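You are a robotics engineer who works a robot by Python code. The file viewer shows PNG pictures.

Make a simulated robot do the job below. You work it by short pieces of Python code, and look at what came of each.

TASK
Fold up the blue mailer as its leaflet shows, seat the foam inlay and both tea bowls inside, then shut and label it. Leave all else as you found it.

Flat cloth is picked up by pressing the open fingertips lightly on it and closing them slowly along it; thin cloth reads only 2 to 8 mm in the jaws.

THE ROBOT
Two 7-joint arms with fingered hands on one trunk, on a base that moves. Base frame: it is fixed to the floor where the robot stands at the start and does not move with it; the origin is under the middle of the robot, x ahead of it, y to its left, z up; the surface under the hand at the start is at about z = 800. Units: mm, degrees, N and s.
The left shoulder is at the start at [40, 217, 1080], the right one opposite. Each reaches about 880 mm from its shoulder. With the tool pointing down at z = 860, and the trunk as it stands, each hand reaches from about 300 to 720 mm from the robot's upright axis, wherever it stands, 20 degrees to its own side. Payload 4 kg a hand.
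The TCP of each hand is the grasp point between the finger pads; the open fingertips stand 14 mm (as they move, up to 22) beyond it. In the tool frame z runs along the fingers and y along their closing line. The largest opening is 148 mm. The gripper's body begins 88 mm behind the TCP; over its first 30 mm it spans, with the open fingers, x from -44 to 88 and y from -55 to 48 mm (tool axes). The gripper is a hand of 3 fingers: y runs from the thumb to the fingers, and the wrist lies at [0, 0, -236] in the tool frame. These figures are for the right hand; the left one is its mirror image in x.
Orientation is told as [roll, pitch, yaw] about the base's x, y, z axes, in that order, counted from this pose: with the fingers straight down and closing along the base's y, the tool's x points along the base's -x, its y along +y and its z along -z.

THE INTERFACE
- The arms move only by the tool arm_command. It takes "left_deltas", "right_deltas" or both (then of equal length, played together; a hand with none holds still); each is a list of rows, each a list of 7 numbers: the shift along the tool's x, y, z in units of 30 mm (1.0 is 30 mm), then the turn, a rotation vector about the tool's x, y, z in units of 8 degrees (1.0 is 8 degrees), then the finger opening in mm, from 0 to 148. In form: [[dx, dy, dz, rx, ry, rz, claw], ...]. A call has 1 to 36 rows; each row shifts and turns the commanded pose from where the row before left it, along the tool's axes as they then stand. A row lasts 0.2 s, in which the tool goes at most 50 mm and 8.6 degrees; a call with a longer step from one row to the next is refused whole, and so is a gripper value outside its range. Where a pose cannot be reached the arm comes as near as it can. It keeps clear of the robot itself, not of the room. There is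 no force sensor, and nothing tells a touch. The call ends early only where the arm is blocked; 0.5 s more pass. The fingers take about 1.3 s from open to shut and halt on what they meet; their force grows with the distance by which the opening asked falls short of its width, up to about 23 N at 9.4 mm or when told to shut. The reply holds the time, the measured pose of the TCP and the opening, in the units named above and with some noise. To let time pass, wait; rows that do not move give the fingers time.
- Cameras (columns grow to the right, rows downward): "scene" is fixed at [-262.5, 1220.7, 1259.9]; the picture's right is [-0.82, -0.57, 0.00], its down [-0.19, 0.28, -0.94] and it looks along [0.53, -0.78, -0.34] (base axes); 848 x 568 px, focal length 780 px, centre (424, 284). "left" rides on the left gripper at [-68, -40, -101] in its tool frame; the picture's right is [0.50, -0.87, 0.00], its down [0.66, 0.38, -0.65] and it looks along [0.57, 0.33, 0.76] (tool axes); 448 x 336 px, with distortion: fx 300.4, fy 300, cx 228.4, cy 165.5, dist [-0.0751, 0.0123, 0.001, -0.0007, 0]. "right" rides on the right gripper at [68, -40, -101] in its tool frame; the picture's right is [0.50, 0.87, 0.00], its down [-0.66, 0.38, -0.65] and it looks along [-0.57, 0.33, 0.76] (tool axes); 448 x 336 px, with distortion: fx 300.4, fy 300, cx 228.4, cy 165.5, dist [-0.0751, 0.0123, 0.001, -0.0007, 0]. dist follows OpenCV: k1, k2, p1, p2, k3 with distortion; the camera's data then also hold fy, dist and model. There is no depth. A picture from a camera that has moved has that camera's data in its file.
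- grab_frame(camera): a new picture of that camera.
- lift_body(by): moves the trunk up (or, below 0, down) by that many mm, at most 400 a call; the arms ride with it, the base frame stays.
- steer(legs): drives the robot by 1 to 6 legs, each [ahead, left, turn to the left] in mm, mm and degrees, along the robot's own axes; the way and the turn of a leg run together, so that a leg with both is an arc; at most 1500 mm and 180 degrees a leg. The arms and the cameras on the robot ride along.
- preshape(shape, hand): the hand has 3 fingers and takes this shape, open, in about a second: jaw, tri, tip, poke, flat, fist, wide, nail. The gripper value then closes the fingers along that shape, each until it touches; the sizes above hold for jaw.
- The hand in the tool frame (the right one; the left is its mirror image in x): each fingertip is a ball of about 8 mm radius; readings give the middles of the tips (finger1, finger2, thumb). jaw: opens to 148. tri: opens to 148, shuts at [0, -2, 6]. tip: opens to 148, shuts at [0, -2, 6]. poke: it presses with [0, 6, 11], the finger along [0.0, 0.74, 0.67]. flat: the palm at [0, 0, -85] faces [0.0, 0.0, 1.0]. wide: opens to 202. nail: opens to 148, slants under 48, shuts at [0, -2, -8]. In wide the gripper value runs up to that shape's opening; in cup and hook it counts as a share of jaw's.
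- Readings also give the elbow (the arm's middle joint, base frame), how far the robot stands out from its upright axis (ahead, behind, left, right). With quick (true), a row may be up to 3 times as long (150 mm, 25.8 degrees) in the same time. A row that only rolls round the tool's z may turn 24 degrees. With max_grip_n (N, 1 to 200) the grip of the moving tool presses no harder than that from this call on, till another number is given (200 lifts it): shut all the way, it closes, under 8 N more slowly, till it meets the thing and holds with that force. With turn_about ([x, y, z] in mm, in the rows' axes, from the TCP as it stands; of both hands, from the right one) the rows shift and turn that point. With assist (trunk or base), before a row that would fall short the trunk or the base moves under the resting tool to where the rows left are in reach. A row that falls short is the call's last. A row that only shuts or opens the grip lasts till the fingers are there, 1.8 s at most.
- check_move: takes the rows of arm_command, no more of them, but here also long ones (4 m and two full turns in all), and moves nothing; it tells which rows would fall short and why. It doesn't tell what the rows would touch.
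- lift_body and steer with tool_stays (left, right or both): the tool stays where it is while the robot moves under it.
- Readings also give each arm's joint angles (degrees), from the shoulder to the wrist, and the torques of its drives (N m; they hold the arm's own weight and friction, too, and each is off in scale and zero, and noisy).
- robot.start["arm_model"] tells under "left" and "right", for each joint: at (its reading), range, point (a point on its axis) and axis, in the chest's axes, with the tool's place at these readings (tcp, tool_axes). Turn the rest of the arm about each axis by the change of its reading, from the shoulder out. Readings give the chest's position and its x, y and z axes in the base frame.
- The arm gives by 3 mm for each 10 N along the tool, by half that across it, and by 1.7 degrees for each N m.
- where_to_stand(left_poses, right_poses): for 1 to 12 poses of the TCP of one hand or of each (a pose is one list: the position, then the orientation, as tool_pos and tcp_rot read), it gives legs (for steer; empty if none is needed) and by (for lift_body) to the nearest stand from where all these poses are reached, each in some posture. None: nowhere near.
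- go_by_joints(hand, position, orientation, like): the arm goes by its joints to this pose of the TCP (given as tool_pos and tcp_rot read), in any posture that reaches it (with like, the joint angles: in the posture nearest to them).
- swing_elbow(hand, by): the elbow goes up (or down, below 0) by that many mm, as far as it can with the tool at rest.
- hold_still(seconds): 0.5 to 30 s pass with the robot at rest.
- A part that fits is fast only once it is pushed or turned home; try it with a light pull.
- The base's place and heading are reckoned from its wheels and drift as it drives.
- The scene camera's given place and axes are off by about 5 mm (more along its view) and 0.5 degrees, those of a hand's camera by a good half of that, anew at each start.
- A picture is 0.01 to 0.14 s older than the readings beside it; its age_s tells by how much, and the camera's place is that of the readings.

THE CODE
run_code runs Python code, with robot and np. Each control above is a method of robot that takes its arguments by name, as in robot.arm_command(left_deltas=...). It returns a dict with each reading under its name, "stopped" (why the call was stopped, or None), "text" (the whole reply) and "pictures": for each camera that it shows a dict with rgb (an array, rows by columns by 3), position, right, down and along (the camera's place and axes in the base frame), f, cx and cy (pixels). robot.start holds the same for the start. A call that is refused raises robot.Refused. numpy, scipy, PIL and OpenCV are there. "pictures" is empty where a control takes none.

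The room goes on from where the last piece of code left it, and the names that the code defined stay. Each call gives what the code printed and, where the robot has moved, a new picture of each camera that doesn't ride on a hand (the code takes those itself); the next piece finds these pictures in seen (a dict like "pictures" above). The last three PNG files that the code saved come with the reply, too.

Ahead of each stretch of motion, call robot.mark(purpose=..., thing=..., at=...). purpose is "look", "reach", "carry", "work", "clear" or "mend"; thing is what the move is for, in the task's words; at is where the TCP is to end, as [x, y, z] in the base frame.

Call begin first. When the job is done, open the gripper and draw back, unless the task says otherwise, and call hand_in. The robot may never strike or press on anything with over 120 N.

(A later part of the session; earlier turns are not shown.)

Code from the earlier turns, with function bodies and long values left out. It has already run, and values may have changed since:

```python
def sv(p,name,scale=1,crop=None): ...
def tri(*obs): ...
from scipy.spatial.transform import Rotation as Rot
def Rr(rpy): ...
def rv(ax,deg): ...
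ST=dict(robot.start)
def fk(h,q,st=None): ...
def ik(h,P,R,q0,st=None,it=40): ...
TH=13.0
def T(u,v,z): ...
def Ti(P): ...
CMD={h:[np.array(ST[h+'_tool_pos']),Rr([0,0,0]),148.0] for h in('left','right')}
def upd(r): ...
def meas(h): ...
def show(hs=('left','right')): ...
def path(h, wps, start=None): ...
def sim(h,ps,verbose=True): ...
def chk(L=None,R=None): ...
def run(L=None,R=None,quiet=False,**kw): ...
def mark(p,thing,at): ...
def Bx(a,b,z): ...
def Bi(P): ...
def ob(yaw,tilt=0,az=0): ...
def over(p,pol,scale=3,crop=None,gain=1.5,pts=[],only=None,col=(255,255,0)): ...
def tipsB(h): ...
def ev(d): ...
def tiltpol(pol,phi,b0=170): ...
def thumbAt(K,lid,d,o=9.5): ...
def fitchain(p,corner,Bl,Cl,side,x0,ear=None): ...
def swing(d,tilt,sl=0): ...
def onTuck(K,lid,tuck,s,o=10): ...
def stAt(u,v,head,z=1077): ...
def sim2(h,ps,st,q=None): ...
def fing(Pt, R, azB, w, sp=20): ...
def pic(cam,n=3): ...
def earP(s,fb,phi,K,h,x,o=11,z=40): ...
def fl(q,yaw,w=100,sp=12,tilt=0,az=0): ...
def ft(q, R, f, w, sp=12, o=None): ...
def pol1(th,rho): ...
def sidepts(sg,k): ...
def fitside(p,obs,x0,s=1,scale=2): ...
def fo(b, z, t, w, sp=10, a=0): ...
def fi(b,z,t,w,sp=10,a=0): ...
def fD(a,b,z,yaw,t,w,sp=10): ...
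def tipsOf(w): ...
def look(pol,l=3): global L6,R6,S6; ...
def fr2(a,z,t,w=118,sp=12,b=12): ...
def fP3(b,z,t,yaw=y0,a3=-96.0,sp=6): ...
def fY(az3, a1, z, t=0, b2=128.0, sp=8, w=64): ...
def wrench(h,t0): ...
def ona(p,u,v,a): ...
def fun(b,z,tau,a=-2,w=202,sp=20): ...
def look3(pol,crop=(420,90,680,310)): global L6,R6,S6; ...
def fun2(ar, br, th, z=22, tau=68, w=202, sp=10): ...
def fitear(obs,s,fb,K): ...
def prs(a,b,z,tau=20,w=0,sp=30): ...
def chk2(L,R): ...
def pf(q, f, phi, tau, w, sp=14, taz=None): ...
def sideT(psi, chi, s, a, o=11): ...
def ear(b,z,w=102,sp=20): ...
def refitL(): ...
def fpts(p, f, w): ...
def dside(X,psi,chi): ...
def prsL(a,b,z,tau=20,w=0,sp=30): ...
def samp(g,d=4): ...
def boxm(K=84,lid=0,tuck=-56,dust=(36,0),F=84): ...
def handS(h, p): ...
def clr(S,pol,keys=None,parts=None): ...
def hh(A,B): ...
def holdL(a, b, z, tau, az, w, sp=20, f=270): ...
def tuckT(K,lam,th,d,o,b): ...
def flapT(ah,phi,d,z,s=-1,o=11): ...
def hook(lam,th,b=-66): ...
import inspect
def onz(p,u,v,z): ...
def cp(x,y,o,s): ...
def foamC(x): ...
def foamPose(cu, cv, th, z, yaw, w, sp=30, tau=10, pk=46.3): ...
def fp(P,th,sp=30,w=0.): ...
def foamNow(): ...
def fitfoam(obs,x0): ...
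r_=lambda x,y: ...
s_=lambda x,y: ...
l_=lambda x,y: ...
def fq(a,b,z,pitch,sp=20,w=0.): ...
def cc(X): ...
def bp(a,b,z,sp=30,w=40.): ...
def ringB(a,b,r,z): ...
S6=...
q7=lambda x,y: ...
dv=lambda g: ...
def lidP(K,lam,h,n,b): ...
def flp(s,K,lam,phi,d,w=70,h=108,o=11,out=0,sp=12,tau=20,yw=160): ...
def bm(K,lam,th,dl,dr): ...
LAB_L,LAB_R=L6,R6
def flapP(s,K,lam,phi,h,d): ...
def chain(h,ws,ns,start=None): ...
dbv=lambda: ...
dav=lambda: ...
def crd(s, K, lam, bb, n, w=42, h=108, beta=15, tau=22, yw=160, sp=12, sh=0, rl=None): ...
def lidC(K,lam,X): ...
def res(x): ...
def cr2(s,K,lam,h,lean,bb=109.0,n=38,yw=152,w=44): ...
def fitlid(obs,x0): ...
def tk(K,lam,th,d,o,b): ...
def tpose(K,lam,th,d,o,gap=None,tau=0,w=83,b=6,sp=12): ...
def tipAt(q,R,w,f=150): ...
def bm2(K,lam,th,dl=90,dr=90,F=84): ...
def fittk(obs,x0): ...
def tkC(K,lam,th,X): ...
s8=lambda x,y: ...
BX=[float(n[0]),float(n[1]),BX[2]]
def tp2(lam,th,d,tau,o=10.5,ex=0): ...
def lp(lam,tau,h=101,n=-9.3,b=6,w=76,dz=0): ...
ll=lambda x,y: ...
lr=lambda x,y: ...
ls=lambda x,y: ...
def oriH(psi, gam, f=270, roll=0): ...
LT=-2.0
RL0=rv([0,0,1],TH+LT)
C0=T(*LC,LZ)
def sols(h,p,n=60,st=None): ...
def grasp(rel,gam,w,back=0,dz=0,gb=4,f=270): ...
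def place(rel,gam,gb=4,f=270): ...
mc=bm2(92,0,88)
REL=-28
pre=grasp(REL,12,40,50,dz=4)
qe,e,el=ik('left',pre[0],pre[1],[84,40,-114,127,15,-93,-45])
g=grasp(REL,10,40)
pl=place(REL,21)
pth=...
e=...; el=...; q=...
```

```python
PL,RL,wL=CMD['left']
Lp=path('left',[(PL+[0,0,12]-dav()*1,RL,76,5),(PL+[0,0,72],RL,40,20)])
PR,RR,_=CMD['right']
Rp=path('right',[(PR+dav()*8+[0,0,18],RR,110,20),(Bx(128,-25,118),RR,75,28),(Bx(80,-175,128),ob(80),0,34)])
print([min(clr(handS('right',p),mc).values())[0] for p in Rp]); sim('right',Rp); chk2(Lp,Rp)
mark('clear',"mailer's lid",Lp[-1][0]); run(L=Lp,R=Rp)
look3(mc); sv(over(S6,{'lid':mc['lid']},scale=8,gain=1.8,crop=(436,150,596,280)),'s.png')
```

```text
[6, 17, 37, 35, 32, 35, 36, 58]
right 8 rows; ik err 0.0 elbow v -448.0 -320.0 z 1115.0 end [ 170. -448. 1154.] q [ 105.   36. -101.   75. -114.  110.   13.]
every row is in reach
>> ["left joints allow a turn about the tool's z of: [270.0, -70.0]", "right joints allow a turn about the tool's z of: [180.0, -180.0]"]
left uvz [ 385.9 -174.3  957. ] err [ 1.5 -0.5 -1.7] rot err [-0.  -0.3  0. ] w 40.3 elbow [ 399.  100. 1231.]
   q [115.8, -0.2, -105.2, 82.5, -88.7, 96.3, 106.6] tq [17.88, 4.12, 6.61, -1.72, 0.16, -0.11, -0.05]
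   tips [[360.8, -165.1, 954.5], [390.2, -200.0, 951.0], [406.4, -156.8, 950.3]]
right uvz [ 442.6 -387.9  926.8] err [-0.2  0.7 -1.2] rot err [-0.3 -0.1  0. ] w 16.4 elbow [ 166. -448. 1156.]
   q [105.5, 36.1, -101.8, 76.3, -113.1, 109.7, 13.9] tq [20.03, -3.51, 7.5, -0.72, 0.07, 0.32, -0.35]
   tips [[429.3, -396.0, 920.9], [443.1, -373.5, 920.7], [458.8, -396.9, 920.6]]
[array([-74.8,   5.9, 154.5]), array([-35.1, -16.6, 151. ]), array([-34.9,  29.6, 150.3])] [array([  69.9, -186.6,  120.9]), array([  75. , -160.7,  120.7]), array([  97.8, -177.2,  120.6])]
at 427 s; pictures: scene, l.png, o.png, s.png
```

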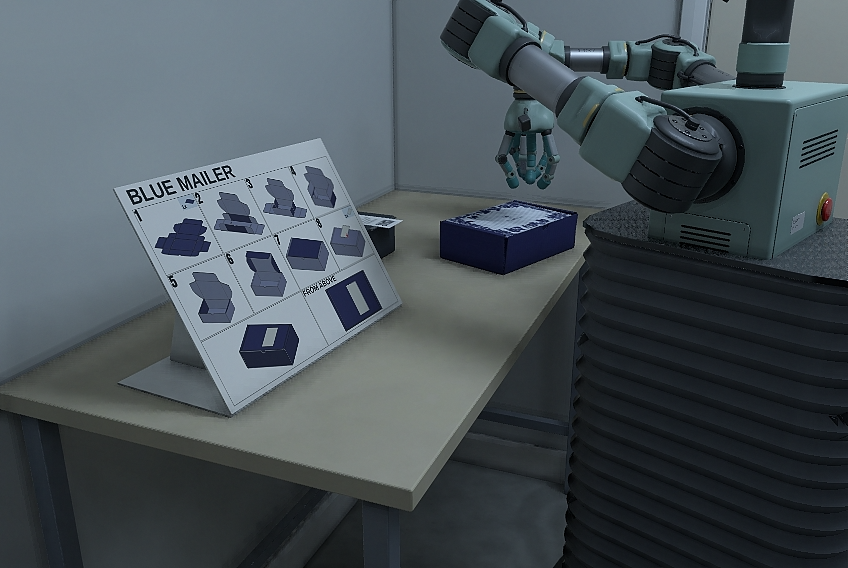

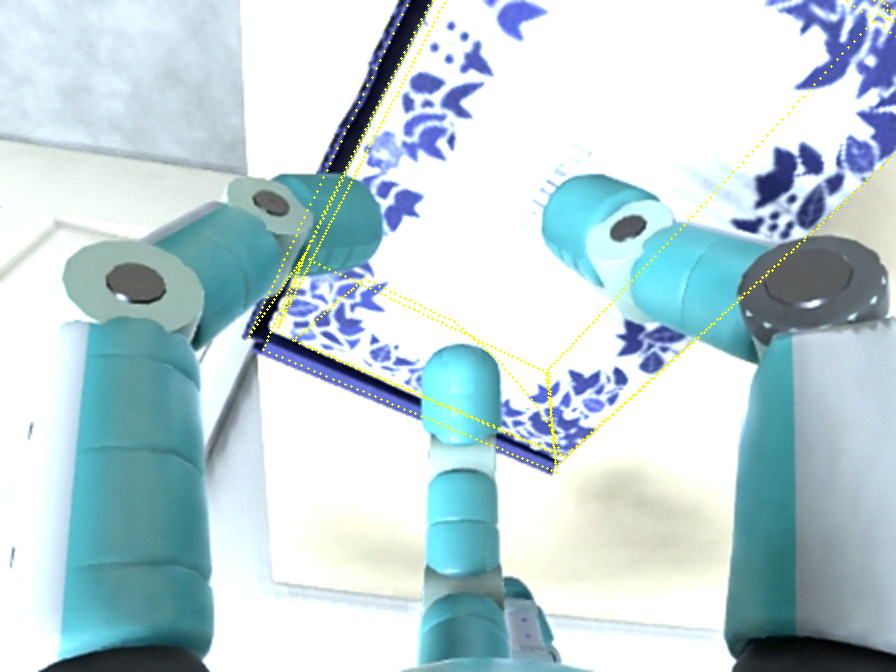

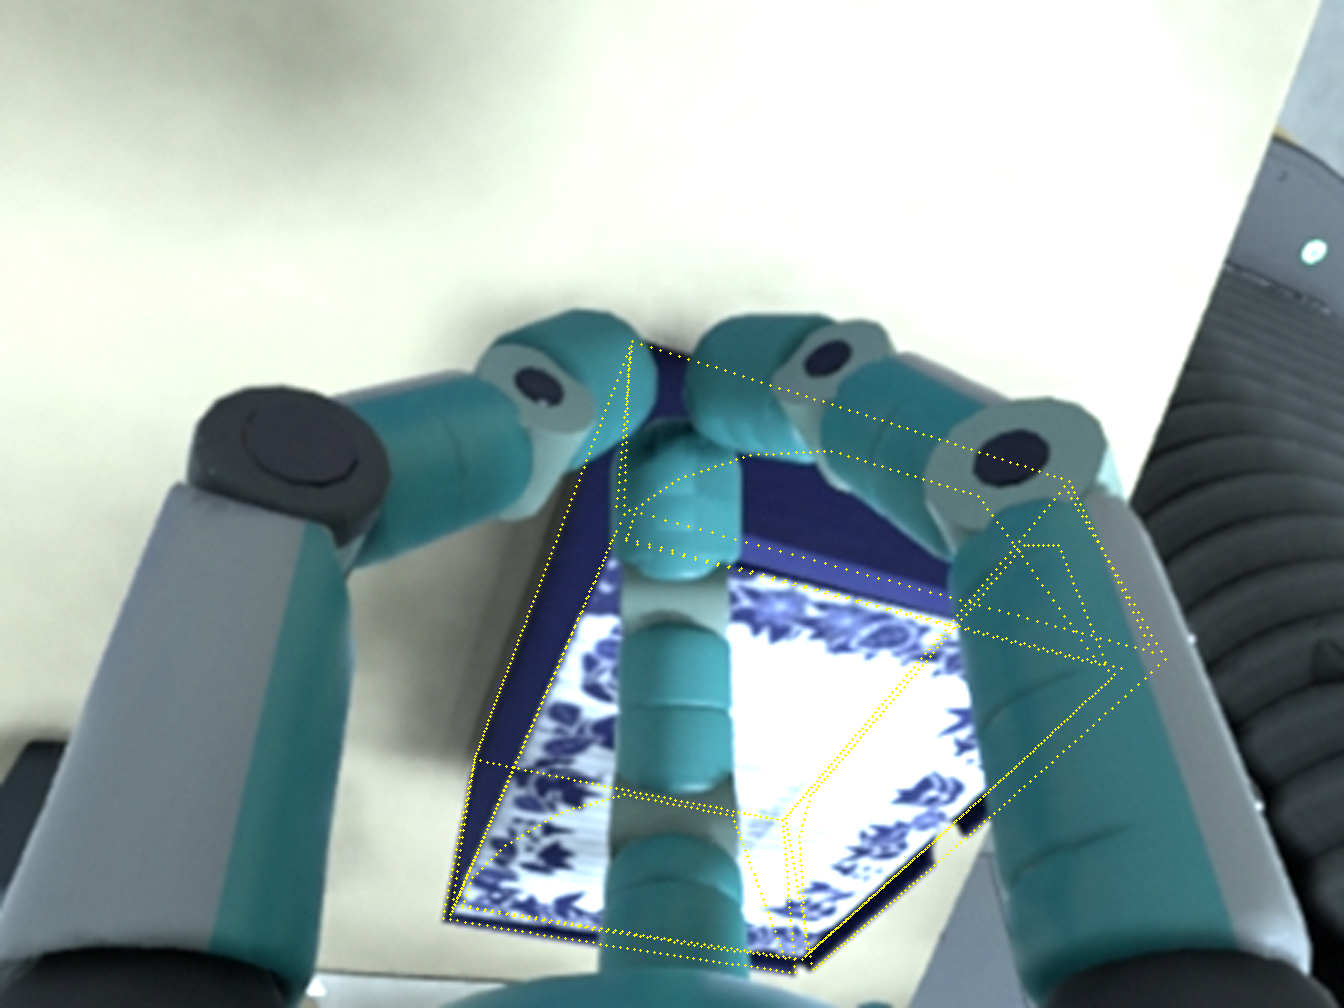

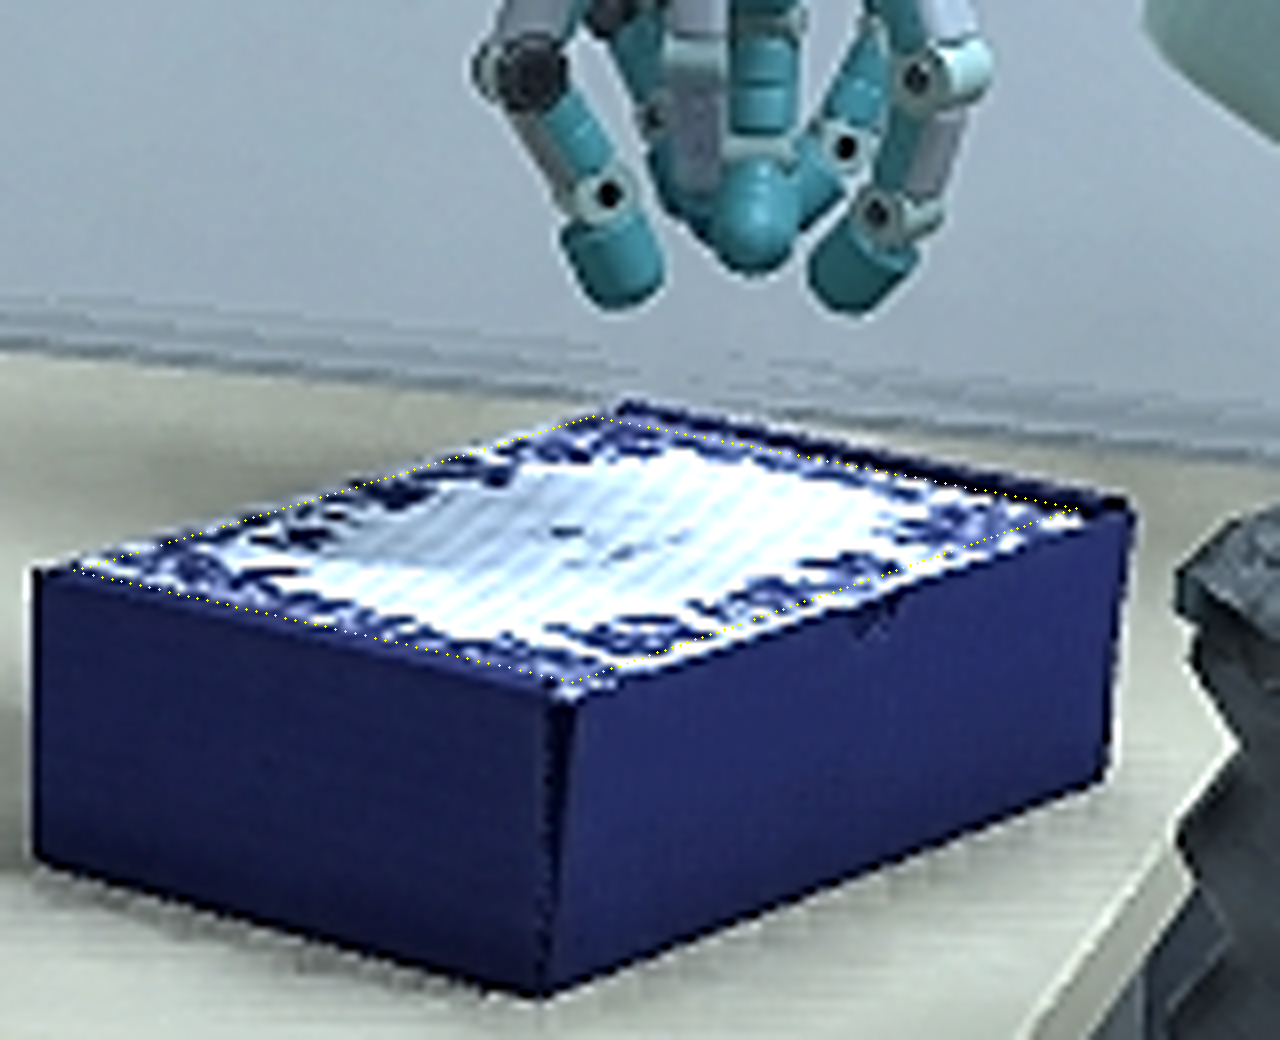

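```python
pre=grasp(REL,15,40,58,dz=8)
qe,e,el=ik('left',pre[0],pre[1],[86,40,-118,127,15,-93,-45]); print(qe.round(),round(e,1),Ti(el).round())
q0=np.array(ST['left_joint angles']); mn=[]
for t in np.linspace(0,1,13):
    p,Rc,pts,axs=fk('left',q0+(qe-q0)*t); S=handS('left',(p,Rc,40))
    c=min(clr(S,mc).values())[0]; d=hh(S,handS('right',CMD['right']))[0]; mn+=[c,d]; print('  ',Ti(p).round(),c,d)
def eul(R):
    from scipy.optimize import least_squares as ls_
    best=None
    for x0 in([0,-70,0],[0,70,0],[70,0,0],[-70,0,0],[0,-70,170],[0,70,170]):
        o=ls_(lambda x:Rot.from_matrix(Rr(x)@R.T).as_rotvec(),x0)
        if o.cost<1e-10 and abs(o.x[1])<=90: return [float(v) for v in (o.x+180)%360-180]
E=eul(pre[1]); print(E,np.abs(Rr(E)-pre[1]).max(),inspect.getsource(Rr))
```

```text
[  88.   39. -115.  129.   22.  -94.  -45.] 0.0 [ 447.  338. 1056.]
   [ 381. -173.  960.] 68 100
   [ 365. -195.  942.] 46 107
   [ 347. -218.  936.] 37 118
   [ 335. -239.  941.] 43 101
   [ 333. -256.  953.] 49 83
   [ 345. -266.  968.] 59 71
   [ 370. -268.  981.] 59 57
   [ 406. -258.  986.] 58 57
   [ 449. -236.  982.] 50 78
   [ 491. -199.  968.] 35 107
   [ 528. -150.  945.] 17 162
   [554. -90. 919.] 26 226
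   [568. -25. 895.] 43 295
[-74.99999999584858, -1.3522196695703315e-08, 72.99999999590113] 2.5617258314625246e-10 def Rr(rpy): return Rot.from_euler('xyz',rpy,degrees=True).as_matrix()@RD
at 427 s; pictures: none, as the robot has not moved
```

```python
mark('reach','label',pre[0])
try:
    r=robot.go_by_joints(hand='left',position=[float(v) for v in pre[0]],orientation=E,like=[float(v) for v in qe]); upd(r); print(r['stopped'],[l for l in r['text'].split('\n') if not l.startswith(('left_','right_','t:','chest'))])
    CMD['left']=[pre[0],pre[1],40.]; show()
    L6=pic('left',4);S6=pic('scene',4)
    def labP(C,A): return {'lab':Bi(np.array([C+A@np.array([58.5*i,30.4*j,0]) for i,j in[(1,1),(1,-1),(-1,-1),(-1,1)]]))}
    sv(over(L6,labP(C0,RL0),scale=3,gain=1.5,col=(255,0,0)),'l.png'); sv(over(S6,{},scale=6,gain=1.5,crop=(340,130,540,290)),'s.png')
except robot.Refused as e: print('refused',e)
```

```text
None ['trunk travel left (down, up): [-251.0, 255.0]', 'robot x, y, heading: [-29.7, 51.1, -6.8]', 'stands out: [637.0, 276.0, 504.0, 483.0]']
left uvz [566.8 -24.7 894.6] err [-1.1  0.4 -0. ] rot err [ 0.1 -0.1 -0.2] w 39.4 elbow [ 446.  345. 1049.]
   q [85.5, 40.1, -112.6, 129.9, 21.5, -95.3, -46.3] tq [16.45, 0.83, 7.61, 1.09, -0.5, -0.55, -0.07]
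   tips [[580.8, -5.1, 879.4], [556.7, -46.4, 880.0], [577.5, -31.5, 919.9]]
right uvz [ 444.1 -387.7  926.8] err [ 1.2  0.9 -1.2] rot err [-0.3  0.1  0. ] w 0.2 elbow [ 165. -448. 1155.]
   q [104.4, 36.3, -100.5, 76.3, -114.5, 110.5, 13.6] tq [19.72, -2.52, 7.59, 0.07, 0.11, 0.16, -0.28]
   tips [[438.7, -390.5, 920.7], [443.9, -382.1, 920.0], [449.7, -390.4, 921.7]]
at 432 s; pictures: scene, l.png, s.png
```

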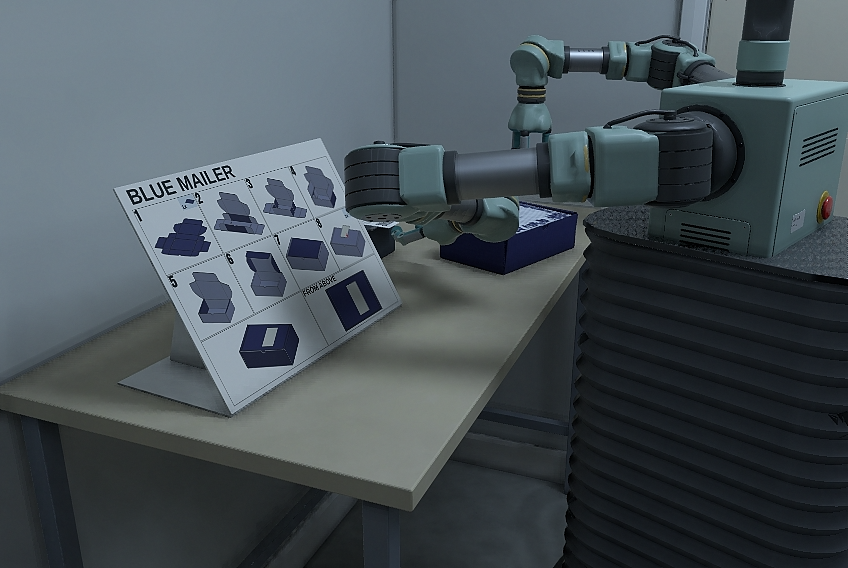

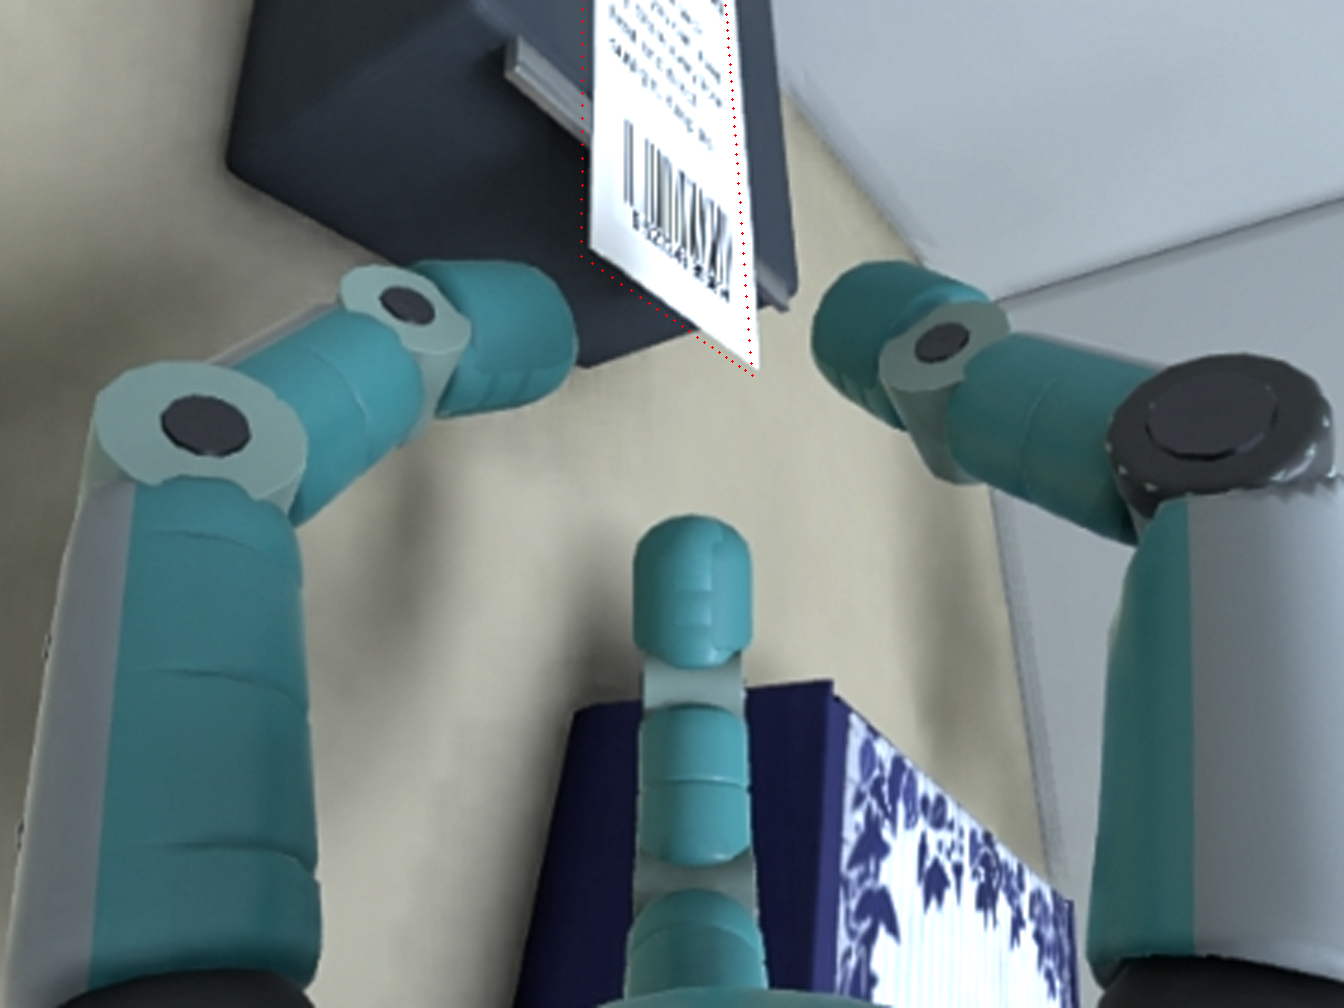

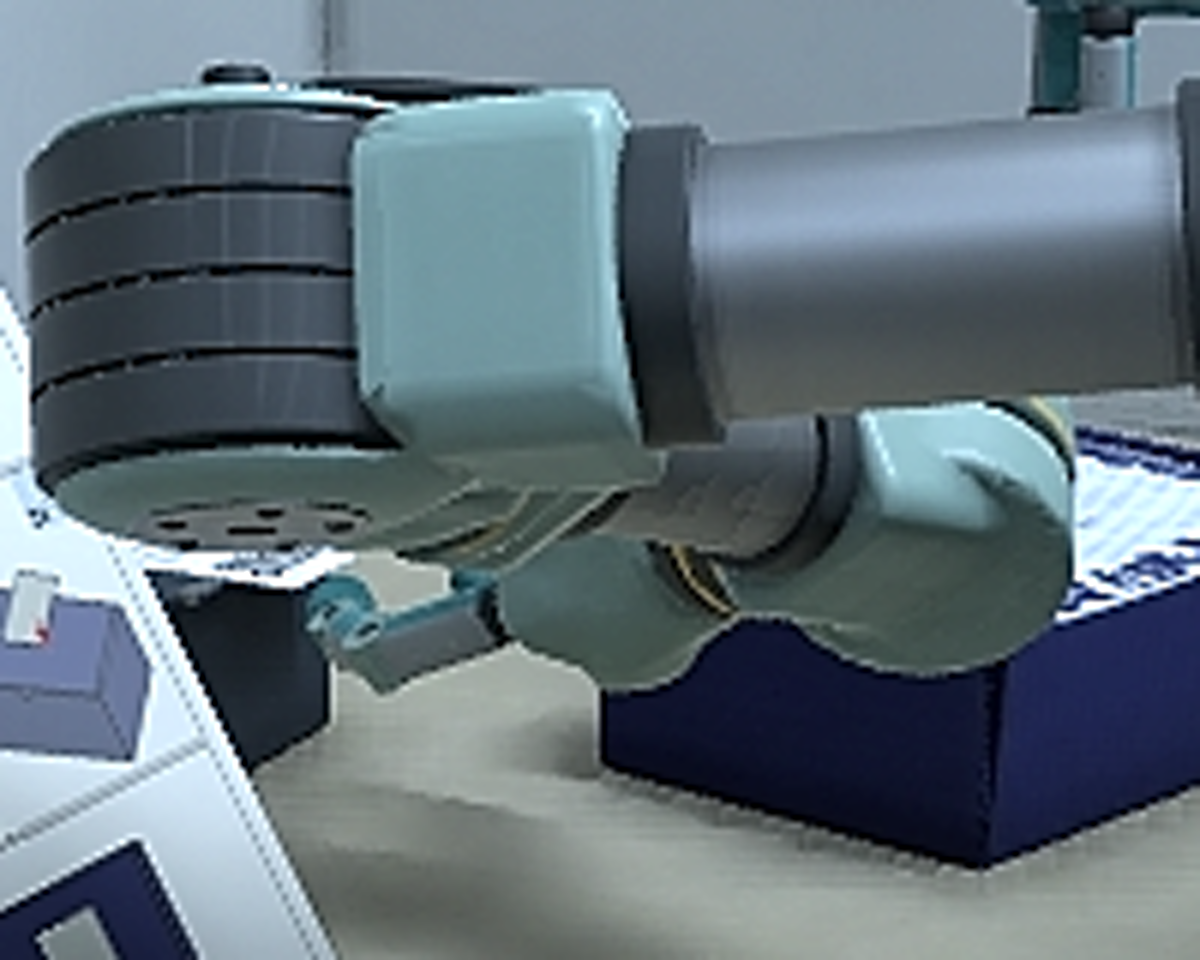

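```python
LAB2=L6
P,e=tri((LAB_L,*ll(128,373)),(L6,*r_(760,370))); print('NR',Ti(P).round(1),np.round(e,1))
P,e=tri((LAB_L,*ll(224,548)),(L6,*r_(790,300))); print('lip R',Ti(P).round(1),np.round(e,1))
for z in(872,873.5): print(z,[Ti(onz(L6,*r_(*q),z)).round(1).tolist() for q in[(760,370),(590,248),(595,0),(733,0),(517,68),(517,40)]])
print(Ti(onz(L6,*r_(227,165),800)).round(1),Ti(onz(L6,*r_(585,367),800)).round(1))
for rel in(-18,-24):
    g=grasp(rel,8,34); pl=place(rel,20)
    pth=path('left',[grasp(rel,9,34,25)+(25,),g+(20,),(g[0]+T(-30,5,45),g[1],0,30),(pl[0]+[0,0,35],pl[1],0,40),pl+(20,),(pl[0]-dav()*28,pl[1],30,25),(pl[0]-dav()*30+[0,0,60],pl[1],30,30)])
    print(rel); sim2('left',pth,ST); chk(L=pth); print(clr(handS('left',g),mc,keys=('lid','out0')),clr(handS('left',pl),mc,keys=('lid','front')))
sv(np.clip(L6['rgb']*2.2,0,255),'l.png',8,(150,0,290,130))
```

```text
NR [609.7 -88.2 874.9] [0.1 0.1]
lip R [ 632.3 -104.5  877.3] [1.2 1.2]
872 [[612.6, -94.1, 872.0], [614.7, -31.7, 872.0], [674.6, -35.3, 872.0], [726.6, -98.3, 872.0], [641.1, -12.8, 872.0], [647.2, -12.7, 872.0]]
873.5 [[611.1, -91.1, 873.5], [613.2, -29.7, 873.5], [672.1, -33.3, 873.5], [723.2, -95.2, 873.5], [639.1, -11.2, 873.5], [645.1, -11.1, 873.5]]
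[649.1  -2.3 800. ] [ 643.4 -119.4  800. ]
-18
  left err 0.2 elbow v 91.0 315.0 u 350.0 452.0 z 869.0 qmin [  52.   -4. -111.  113.   19. -162.  -48.] qmax [  81.   35.  -70.  138.   63. -102.  -34.]
left 20 rows; ik err 0.2 elbow v 91.0 315.0 z 869.0 end [350.  91. 869.] q [  52.   -4.  -70.  138.   60. -162.  -48.]
   every row is in reach
{'out0': (26, '30'), 'lid': (41, 'body')} {'front': (12, '150'), 'lid': (12, '150')}
-24
  left err 0.3 elbow v 125.0 326.0 u 422.0 456.0 z 954.0 qmin [  70.    5. -113.  114.   12. -145.  -44.] qmax [ 82.  37. -84. 141.  62. -93. -35.]
left 20 rows; ik err 0.3 elbow v 125.0 326.0 z 954.0 end [422. 125. 968.] q [  71.    5.  -84.  141.   62. -145.  -35.]
   every row is in reach
{'out0': (30, '30'), 'lid': (46, '30')} {'front': (13, '150'), 'lid': (10, '150')}
at 432 s; pictures: scene, l.png
```

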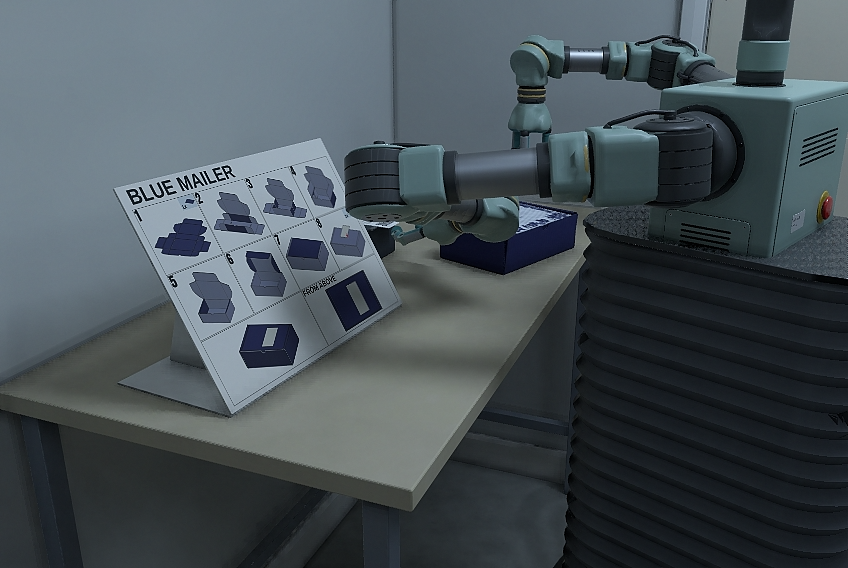

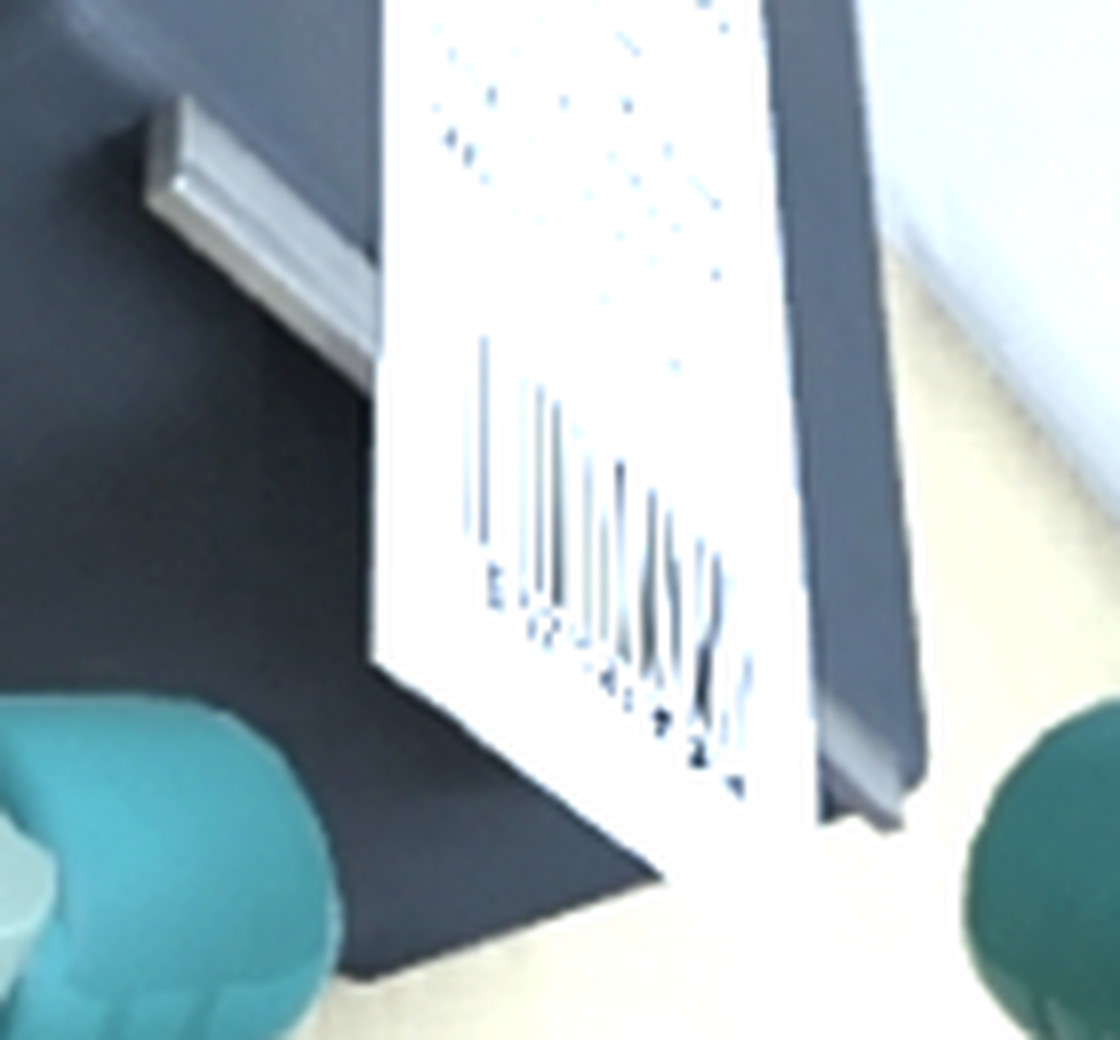

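```python
LC=np.array([670.4,-62.2]); LZ=872.8; C0=T(*LC,LZ); REL=-27
g=grasp(REL,8,34)
Lp=chain('left',[grasp(REL,10,34,30,dz=-1),grasp(REL,8,34,12,dz=-0.5),g],[2,2,2])
for p in Lp: p[2]=34.
chk(L=Lp)
mark('reach','label',g[0]); run(L=Lp,max_grip_n=12)
L6=pic('left',4);S6=pic('scene',4)
sv(over(L6,labP(C0,RL0),scale=3,gain=1.3,col=(255,0,0),pts=tipsB('left')),'l.png'); sv(over(S6,{},scale=10,gain=1.5,crop=(350,190,460,270)),'s.png')
```

```text
left 6 rows; ik err 0.2 elbow v 309.0 333.0 z 1022.0 end [ 450.  309. 1024.] q [  81.   35. -114.  114.    8.  -88.  -42.]
   every row is in reach
>> ["left joints allow a turn about the tool's z of: [160.0, -270.0]"]
left uvz [618.8 -53.  871.4] err [ 1.2  0.6 -0.3] rot err [0.1 0.  0. ] w 33.1 elbow [ 449.  312. 1021.]
   q [80.9, 34.9, -113.4, 114.8, 8.2, -88.7, -43.1] tq [17.15, 0.71, 7.13, 1.2, -0.48, -0.54, -0.05]
   tips [[632.4, -36.2, 858.7], [611.4, -74.0, 859.6], [627.1, -57.3, 896.4]]
at 434 s; pictures: scene, l.png, s.png
```

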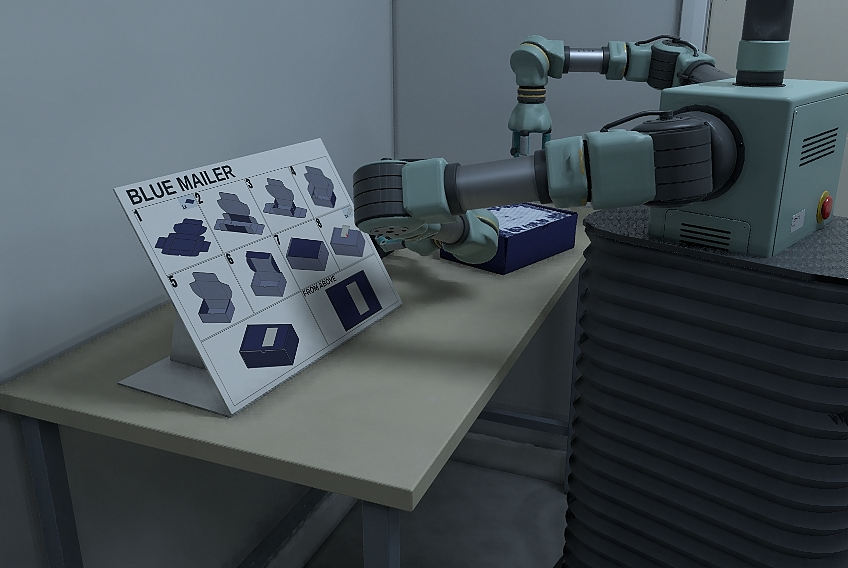

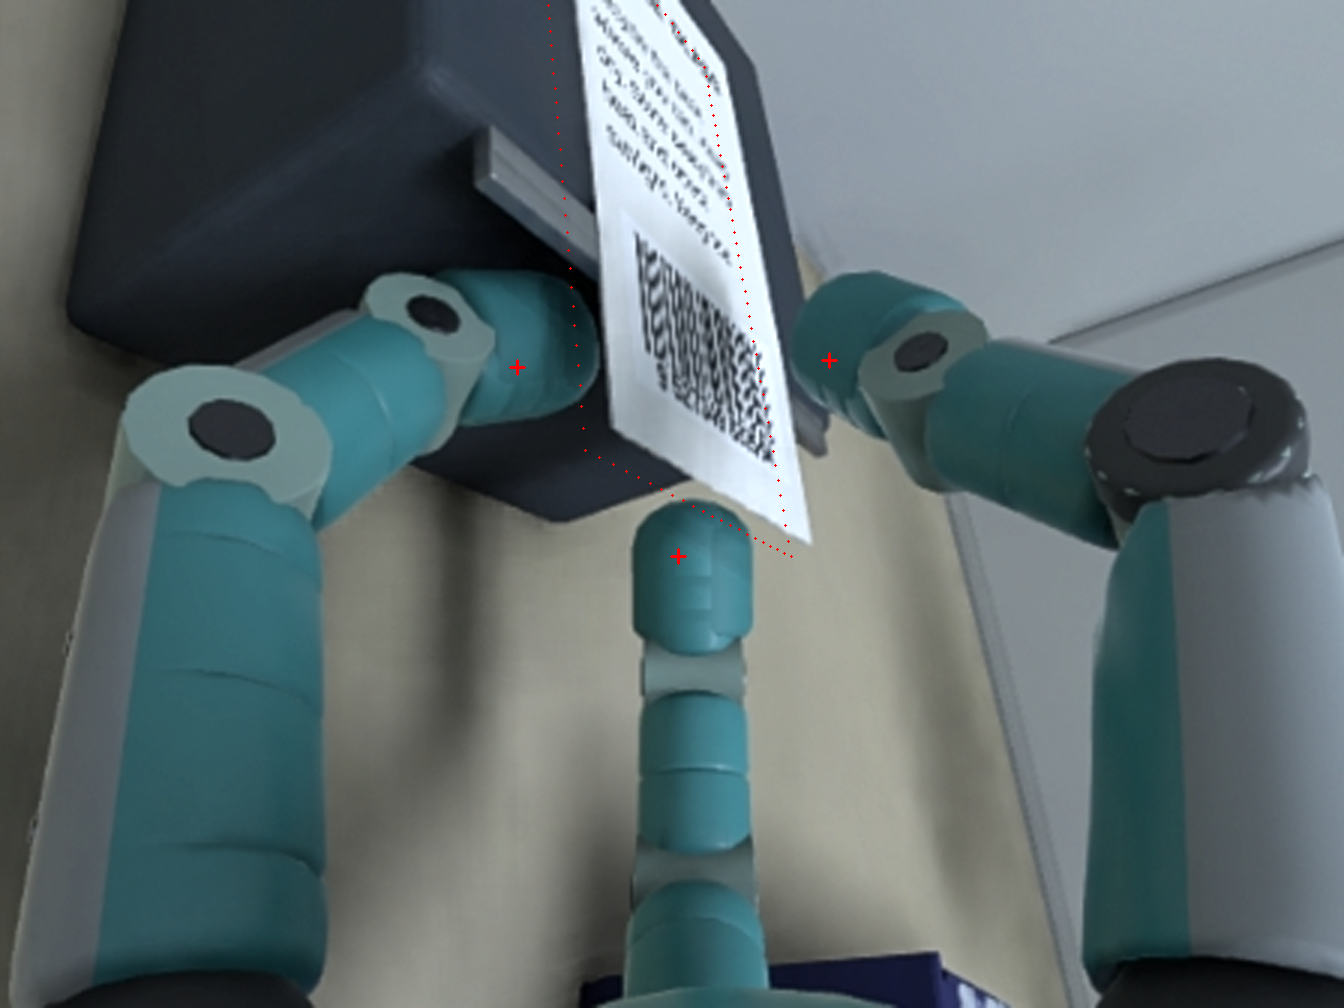

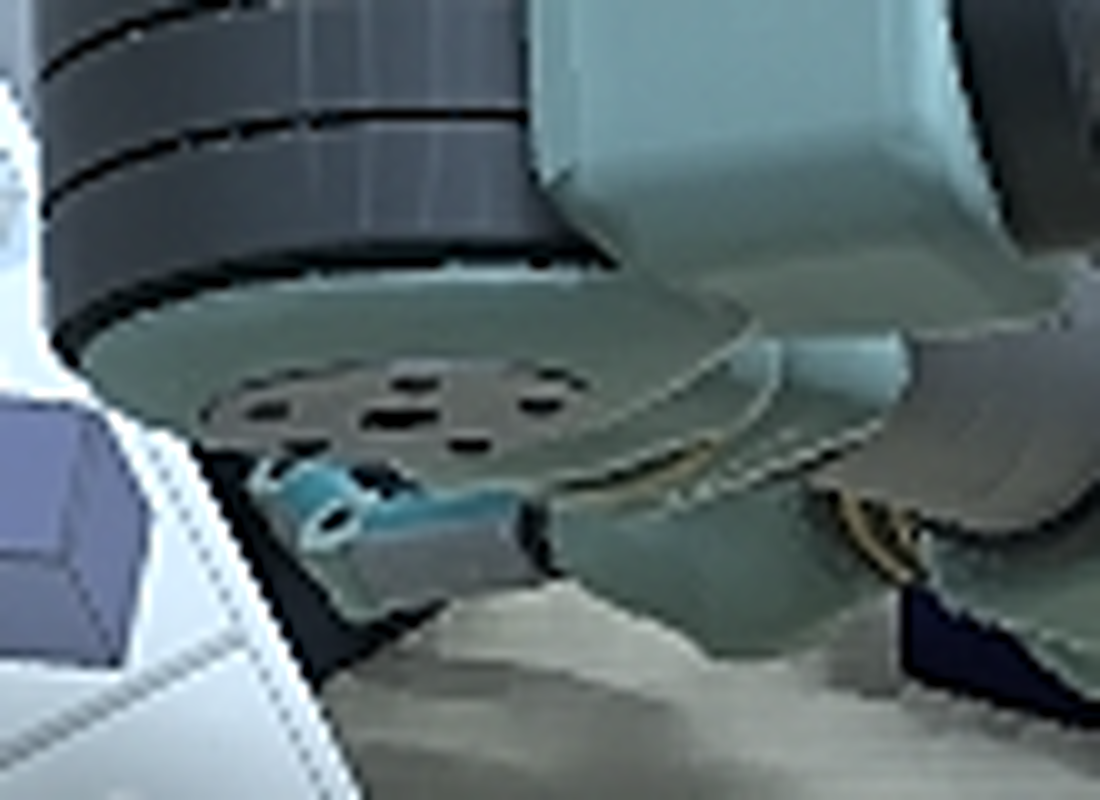

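```python
for nm,ob_ in(('NR',[(LAB_L,*ll(128,373)),(LAB2,*r_(760,370)),(L6,*r_(812,545))]),('NL',[(LAB2,*r_(590,248)),(L6,*r_(612,428))]),('lipL',[(LAB2,*r_(517,68)),(L6,*r_(492,177))])):
    P,e=tri(*ob_); print(nm,Ti(P).round(1),np.round(e,1))
for z in(874,876,878): print(z,[Ti(onz(L6,*r_(*q),z)).round(1).tolist() for q in[(812,545),(612,428),(725,68)]])
print(Ti(onz(L6,*r_(68,315),800)).round(1),Ti(onz(L6,*r_(560,522),800)).round(1),Ti(L6['position']).round(),Ti(L6['right']).round(2),Ti(L6['down']).round(2))
```

```text
NR [609.7 -86.6 877. ] [0.3 1.5 1.7]
NL [613.9 -29.7 875.2] [1.7 1.7]
lipL [6.257e+02 7.000e-01 8.853e+02] [1.2 1.2]
874 [[614.5, -98.5, 874.0], [617.1, -34.2, 874.0], [735.2, -104.3, 874.0]]
876 [[612.8, -92.8, 876.0], [615.3, -30.9, 876.0], [729.0, -98.5, 876.0]]
878 [[611.1, -87.2, 878.0], [613.6, -27.6, 878.0], [722.8, -92.6, 878.0]]
[652.3  -3.9 800. ] [ 646.1 -124.3  800. ] [570.  53. 927.] [-0.14 -0.5   0.86] [-0.93 -0.23 -0.28]
at 434 s; pictures: none, as the robot has not moved
```

```python
LZ=875.6; LC=np.array([671.2,-61.5]); C0=T(*LC,LZ)
g2=(g[0]+[0,0,2.5],g[1],0.)
mark('reach','label',g2[0]); run(L=[list(g2)]*5); print(ST['left_fingertips'])
L6=pic('left',4);R6=pic('right',4)
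sv(over(L6,labP(C0,RL0),scale=3,gain=1.3,col=(255,0,0)),'l.png')
```

```text
>> ["left joints allow a turn about the tool's z of: [160.0, -270.0]"]
left uvz [617.8 -53.9 873.7] err [ 0.2 -0.3 -0.5] rot err [0.2 0.1 0. ] w 0.0 elbow [ 447.  316. 1024.]
   q [81.1, 34.9, -113.2, 114.9, 8.6, -88.7, -43.4] tq [17.41, 0.83, 6.9, 1.75, -0.58, -0.64, -0.08]
   tips [[625.7, -51.5, 868.9], [619.3, -61.5, 868.6], [623.8, -57.3, 880.6]]
[[-5.9, 3.9, 6.4], [6.0, 4.3, 5.7], [0.1, -7.8, 5.9]]
at 436 s; pictures: scene, l.png
```

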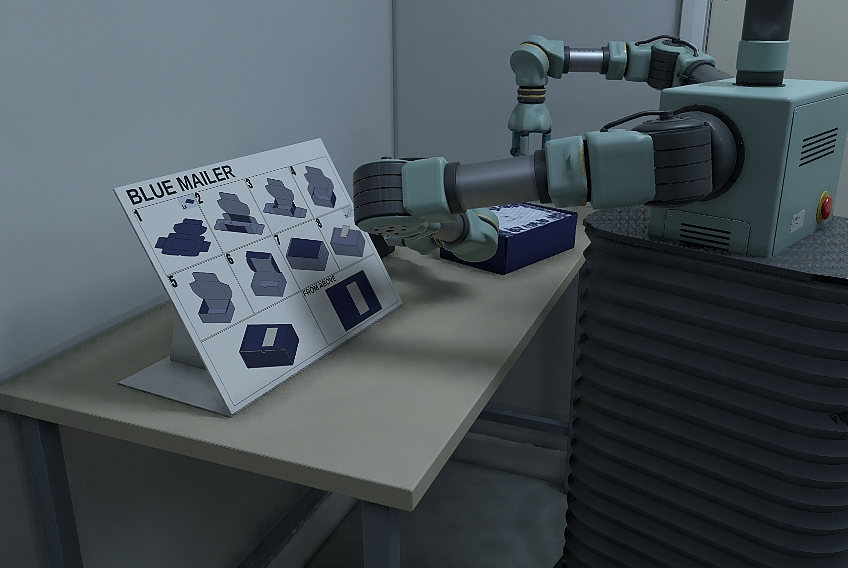

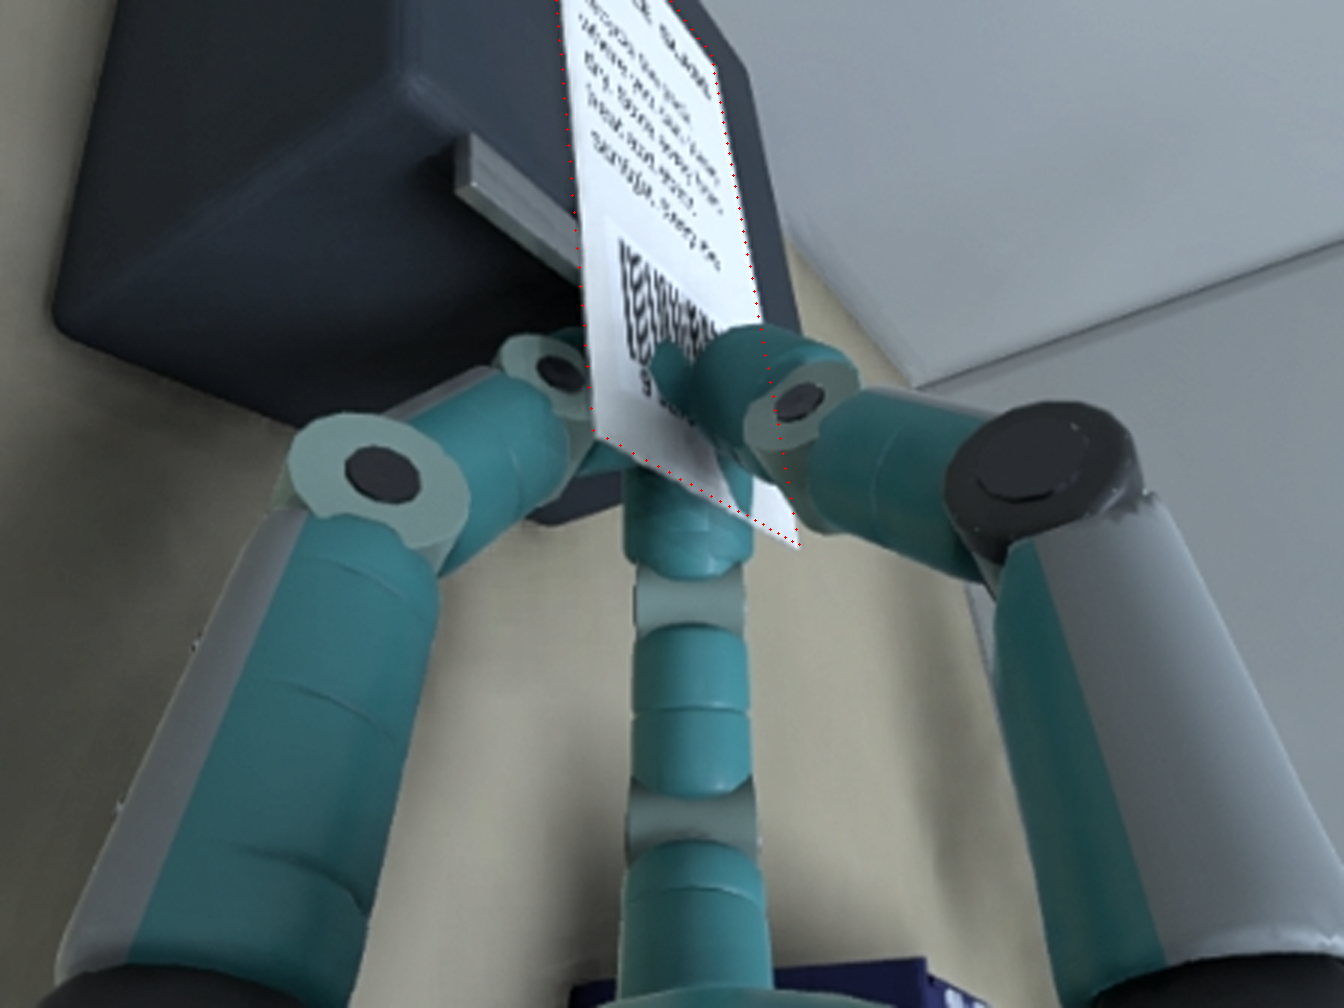

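```python
Pm,Rm=meas('left'); LH=(Rm.T@(C0-Pm),Rm.T@RL0)
def labNow():
    Pm,Rm=meas('left'); return Pm+Rm@LH[0],Rm@LH[1]
tl=np.array(ST['left_joint torques'])
Lp=chain('left',[(g2[0]+T(-14,0.5,14),g2[1],0)],[4])
mark('carry','label',Lp[-1][0]); run(L=Lp); print(ST['left_fingertips'],wrench('left',tl))
L6=pic('left',4);S6=pic('scene',4)
sv(over(L6,labP(*labNow()),scale=3,gain=1.3,col=(255,0,0),pts=[T(652.3,-3.9,800),T(646.1,-124.3,800)]),'l.png')
```

```text
>> ["left joints allow a turn about the tool's z of: [160.0, -270.0]"]
left uvz [603.3 -52.8 886.6] err [-0.3  0.3 -1.6] rot err [0.2 0.1 0. ] w 0.0 elbow [ 449.  315. 1026.]
   q [81.4, 35.5, -111.7, 119.0, 11.5, -92.4, -44.4] tq [16.75, 1.31, 7.57, 1.71, -0.54, -0.68, -0.17]
   tips [[610.7, -50.9, 880.5], [604.8, -60.4, 881.5], [608.9, -56.2, 892.6]]
[[-5.2, 5.2, 6.4], [6.0, 4.3, 5.7], [0.3, -6.9, 5.7]] (array([ 1.5, -0.3,  0.3]), array([ 0.36,  0.04, -0.68]))
at 437 s; pictures: scene, l.png
```

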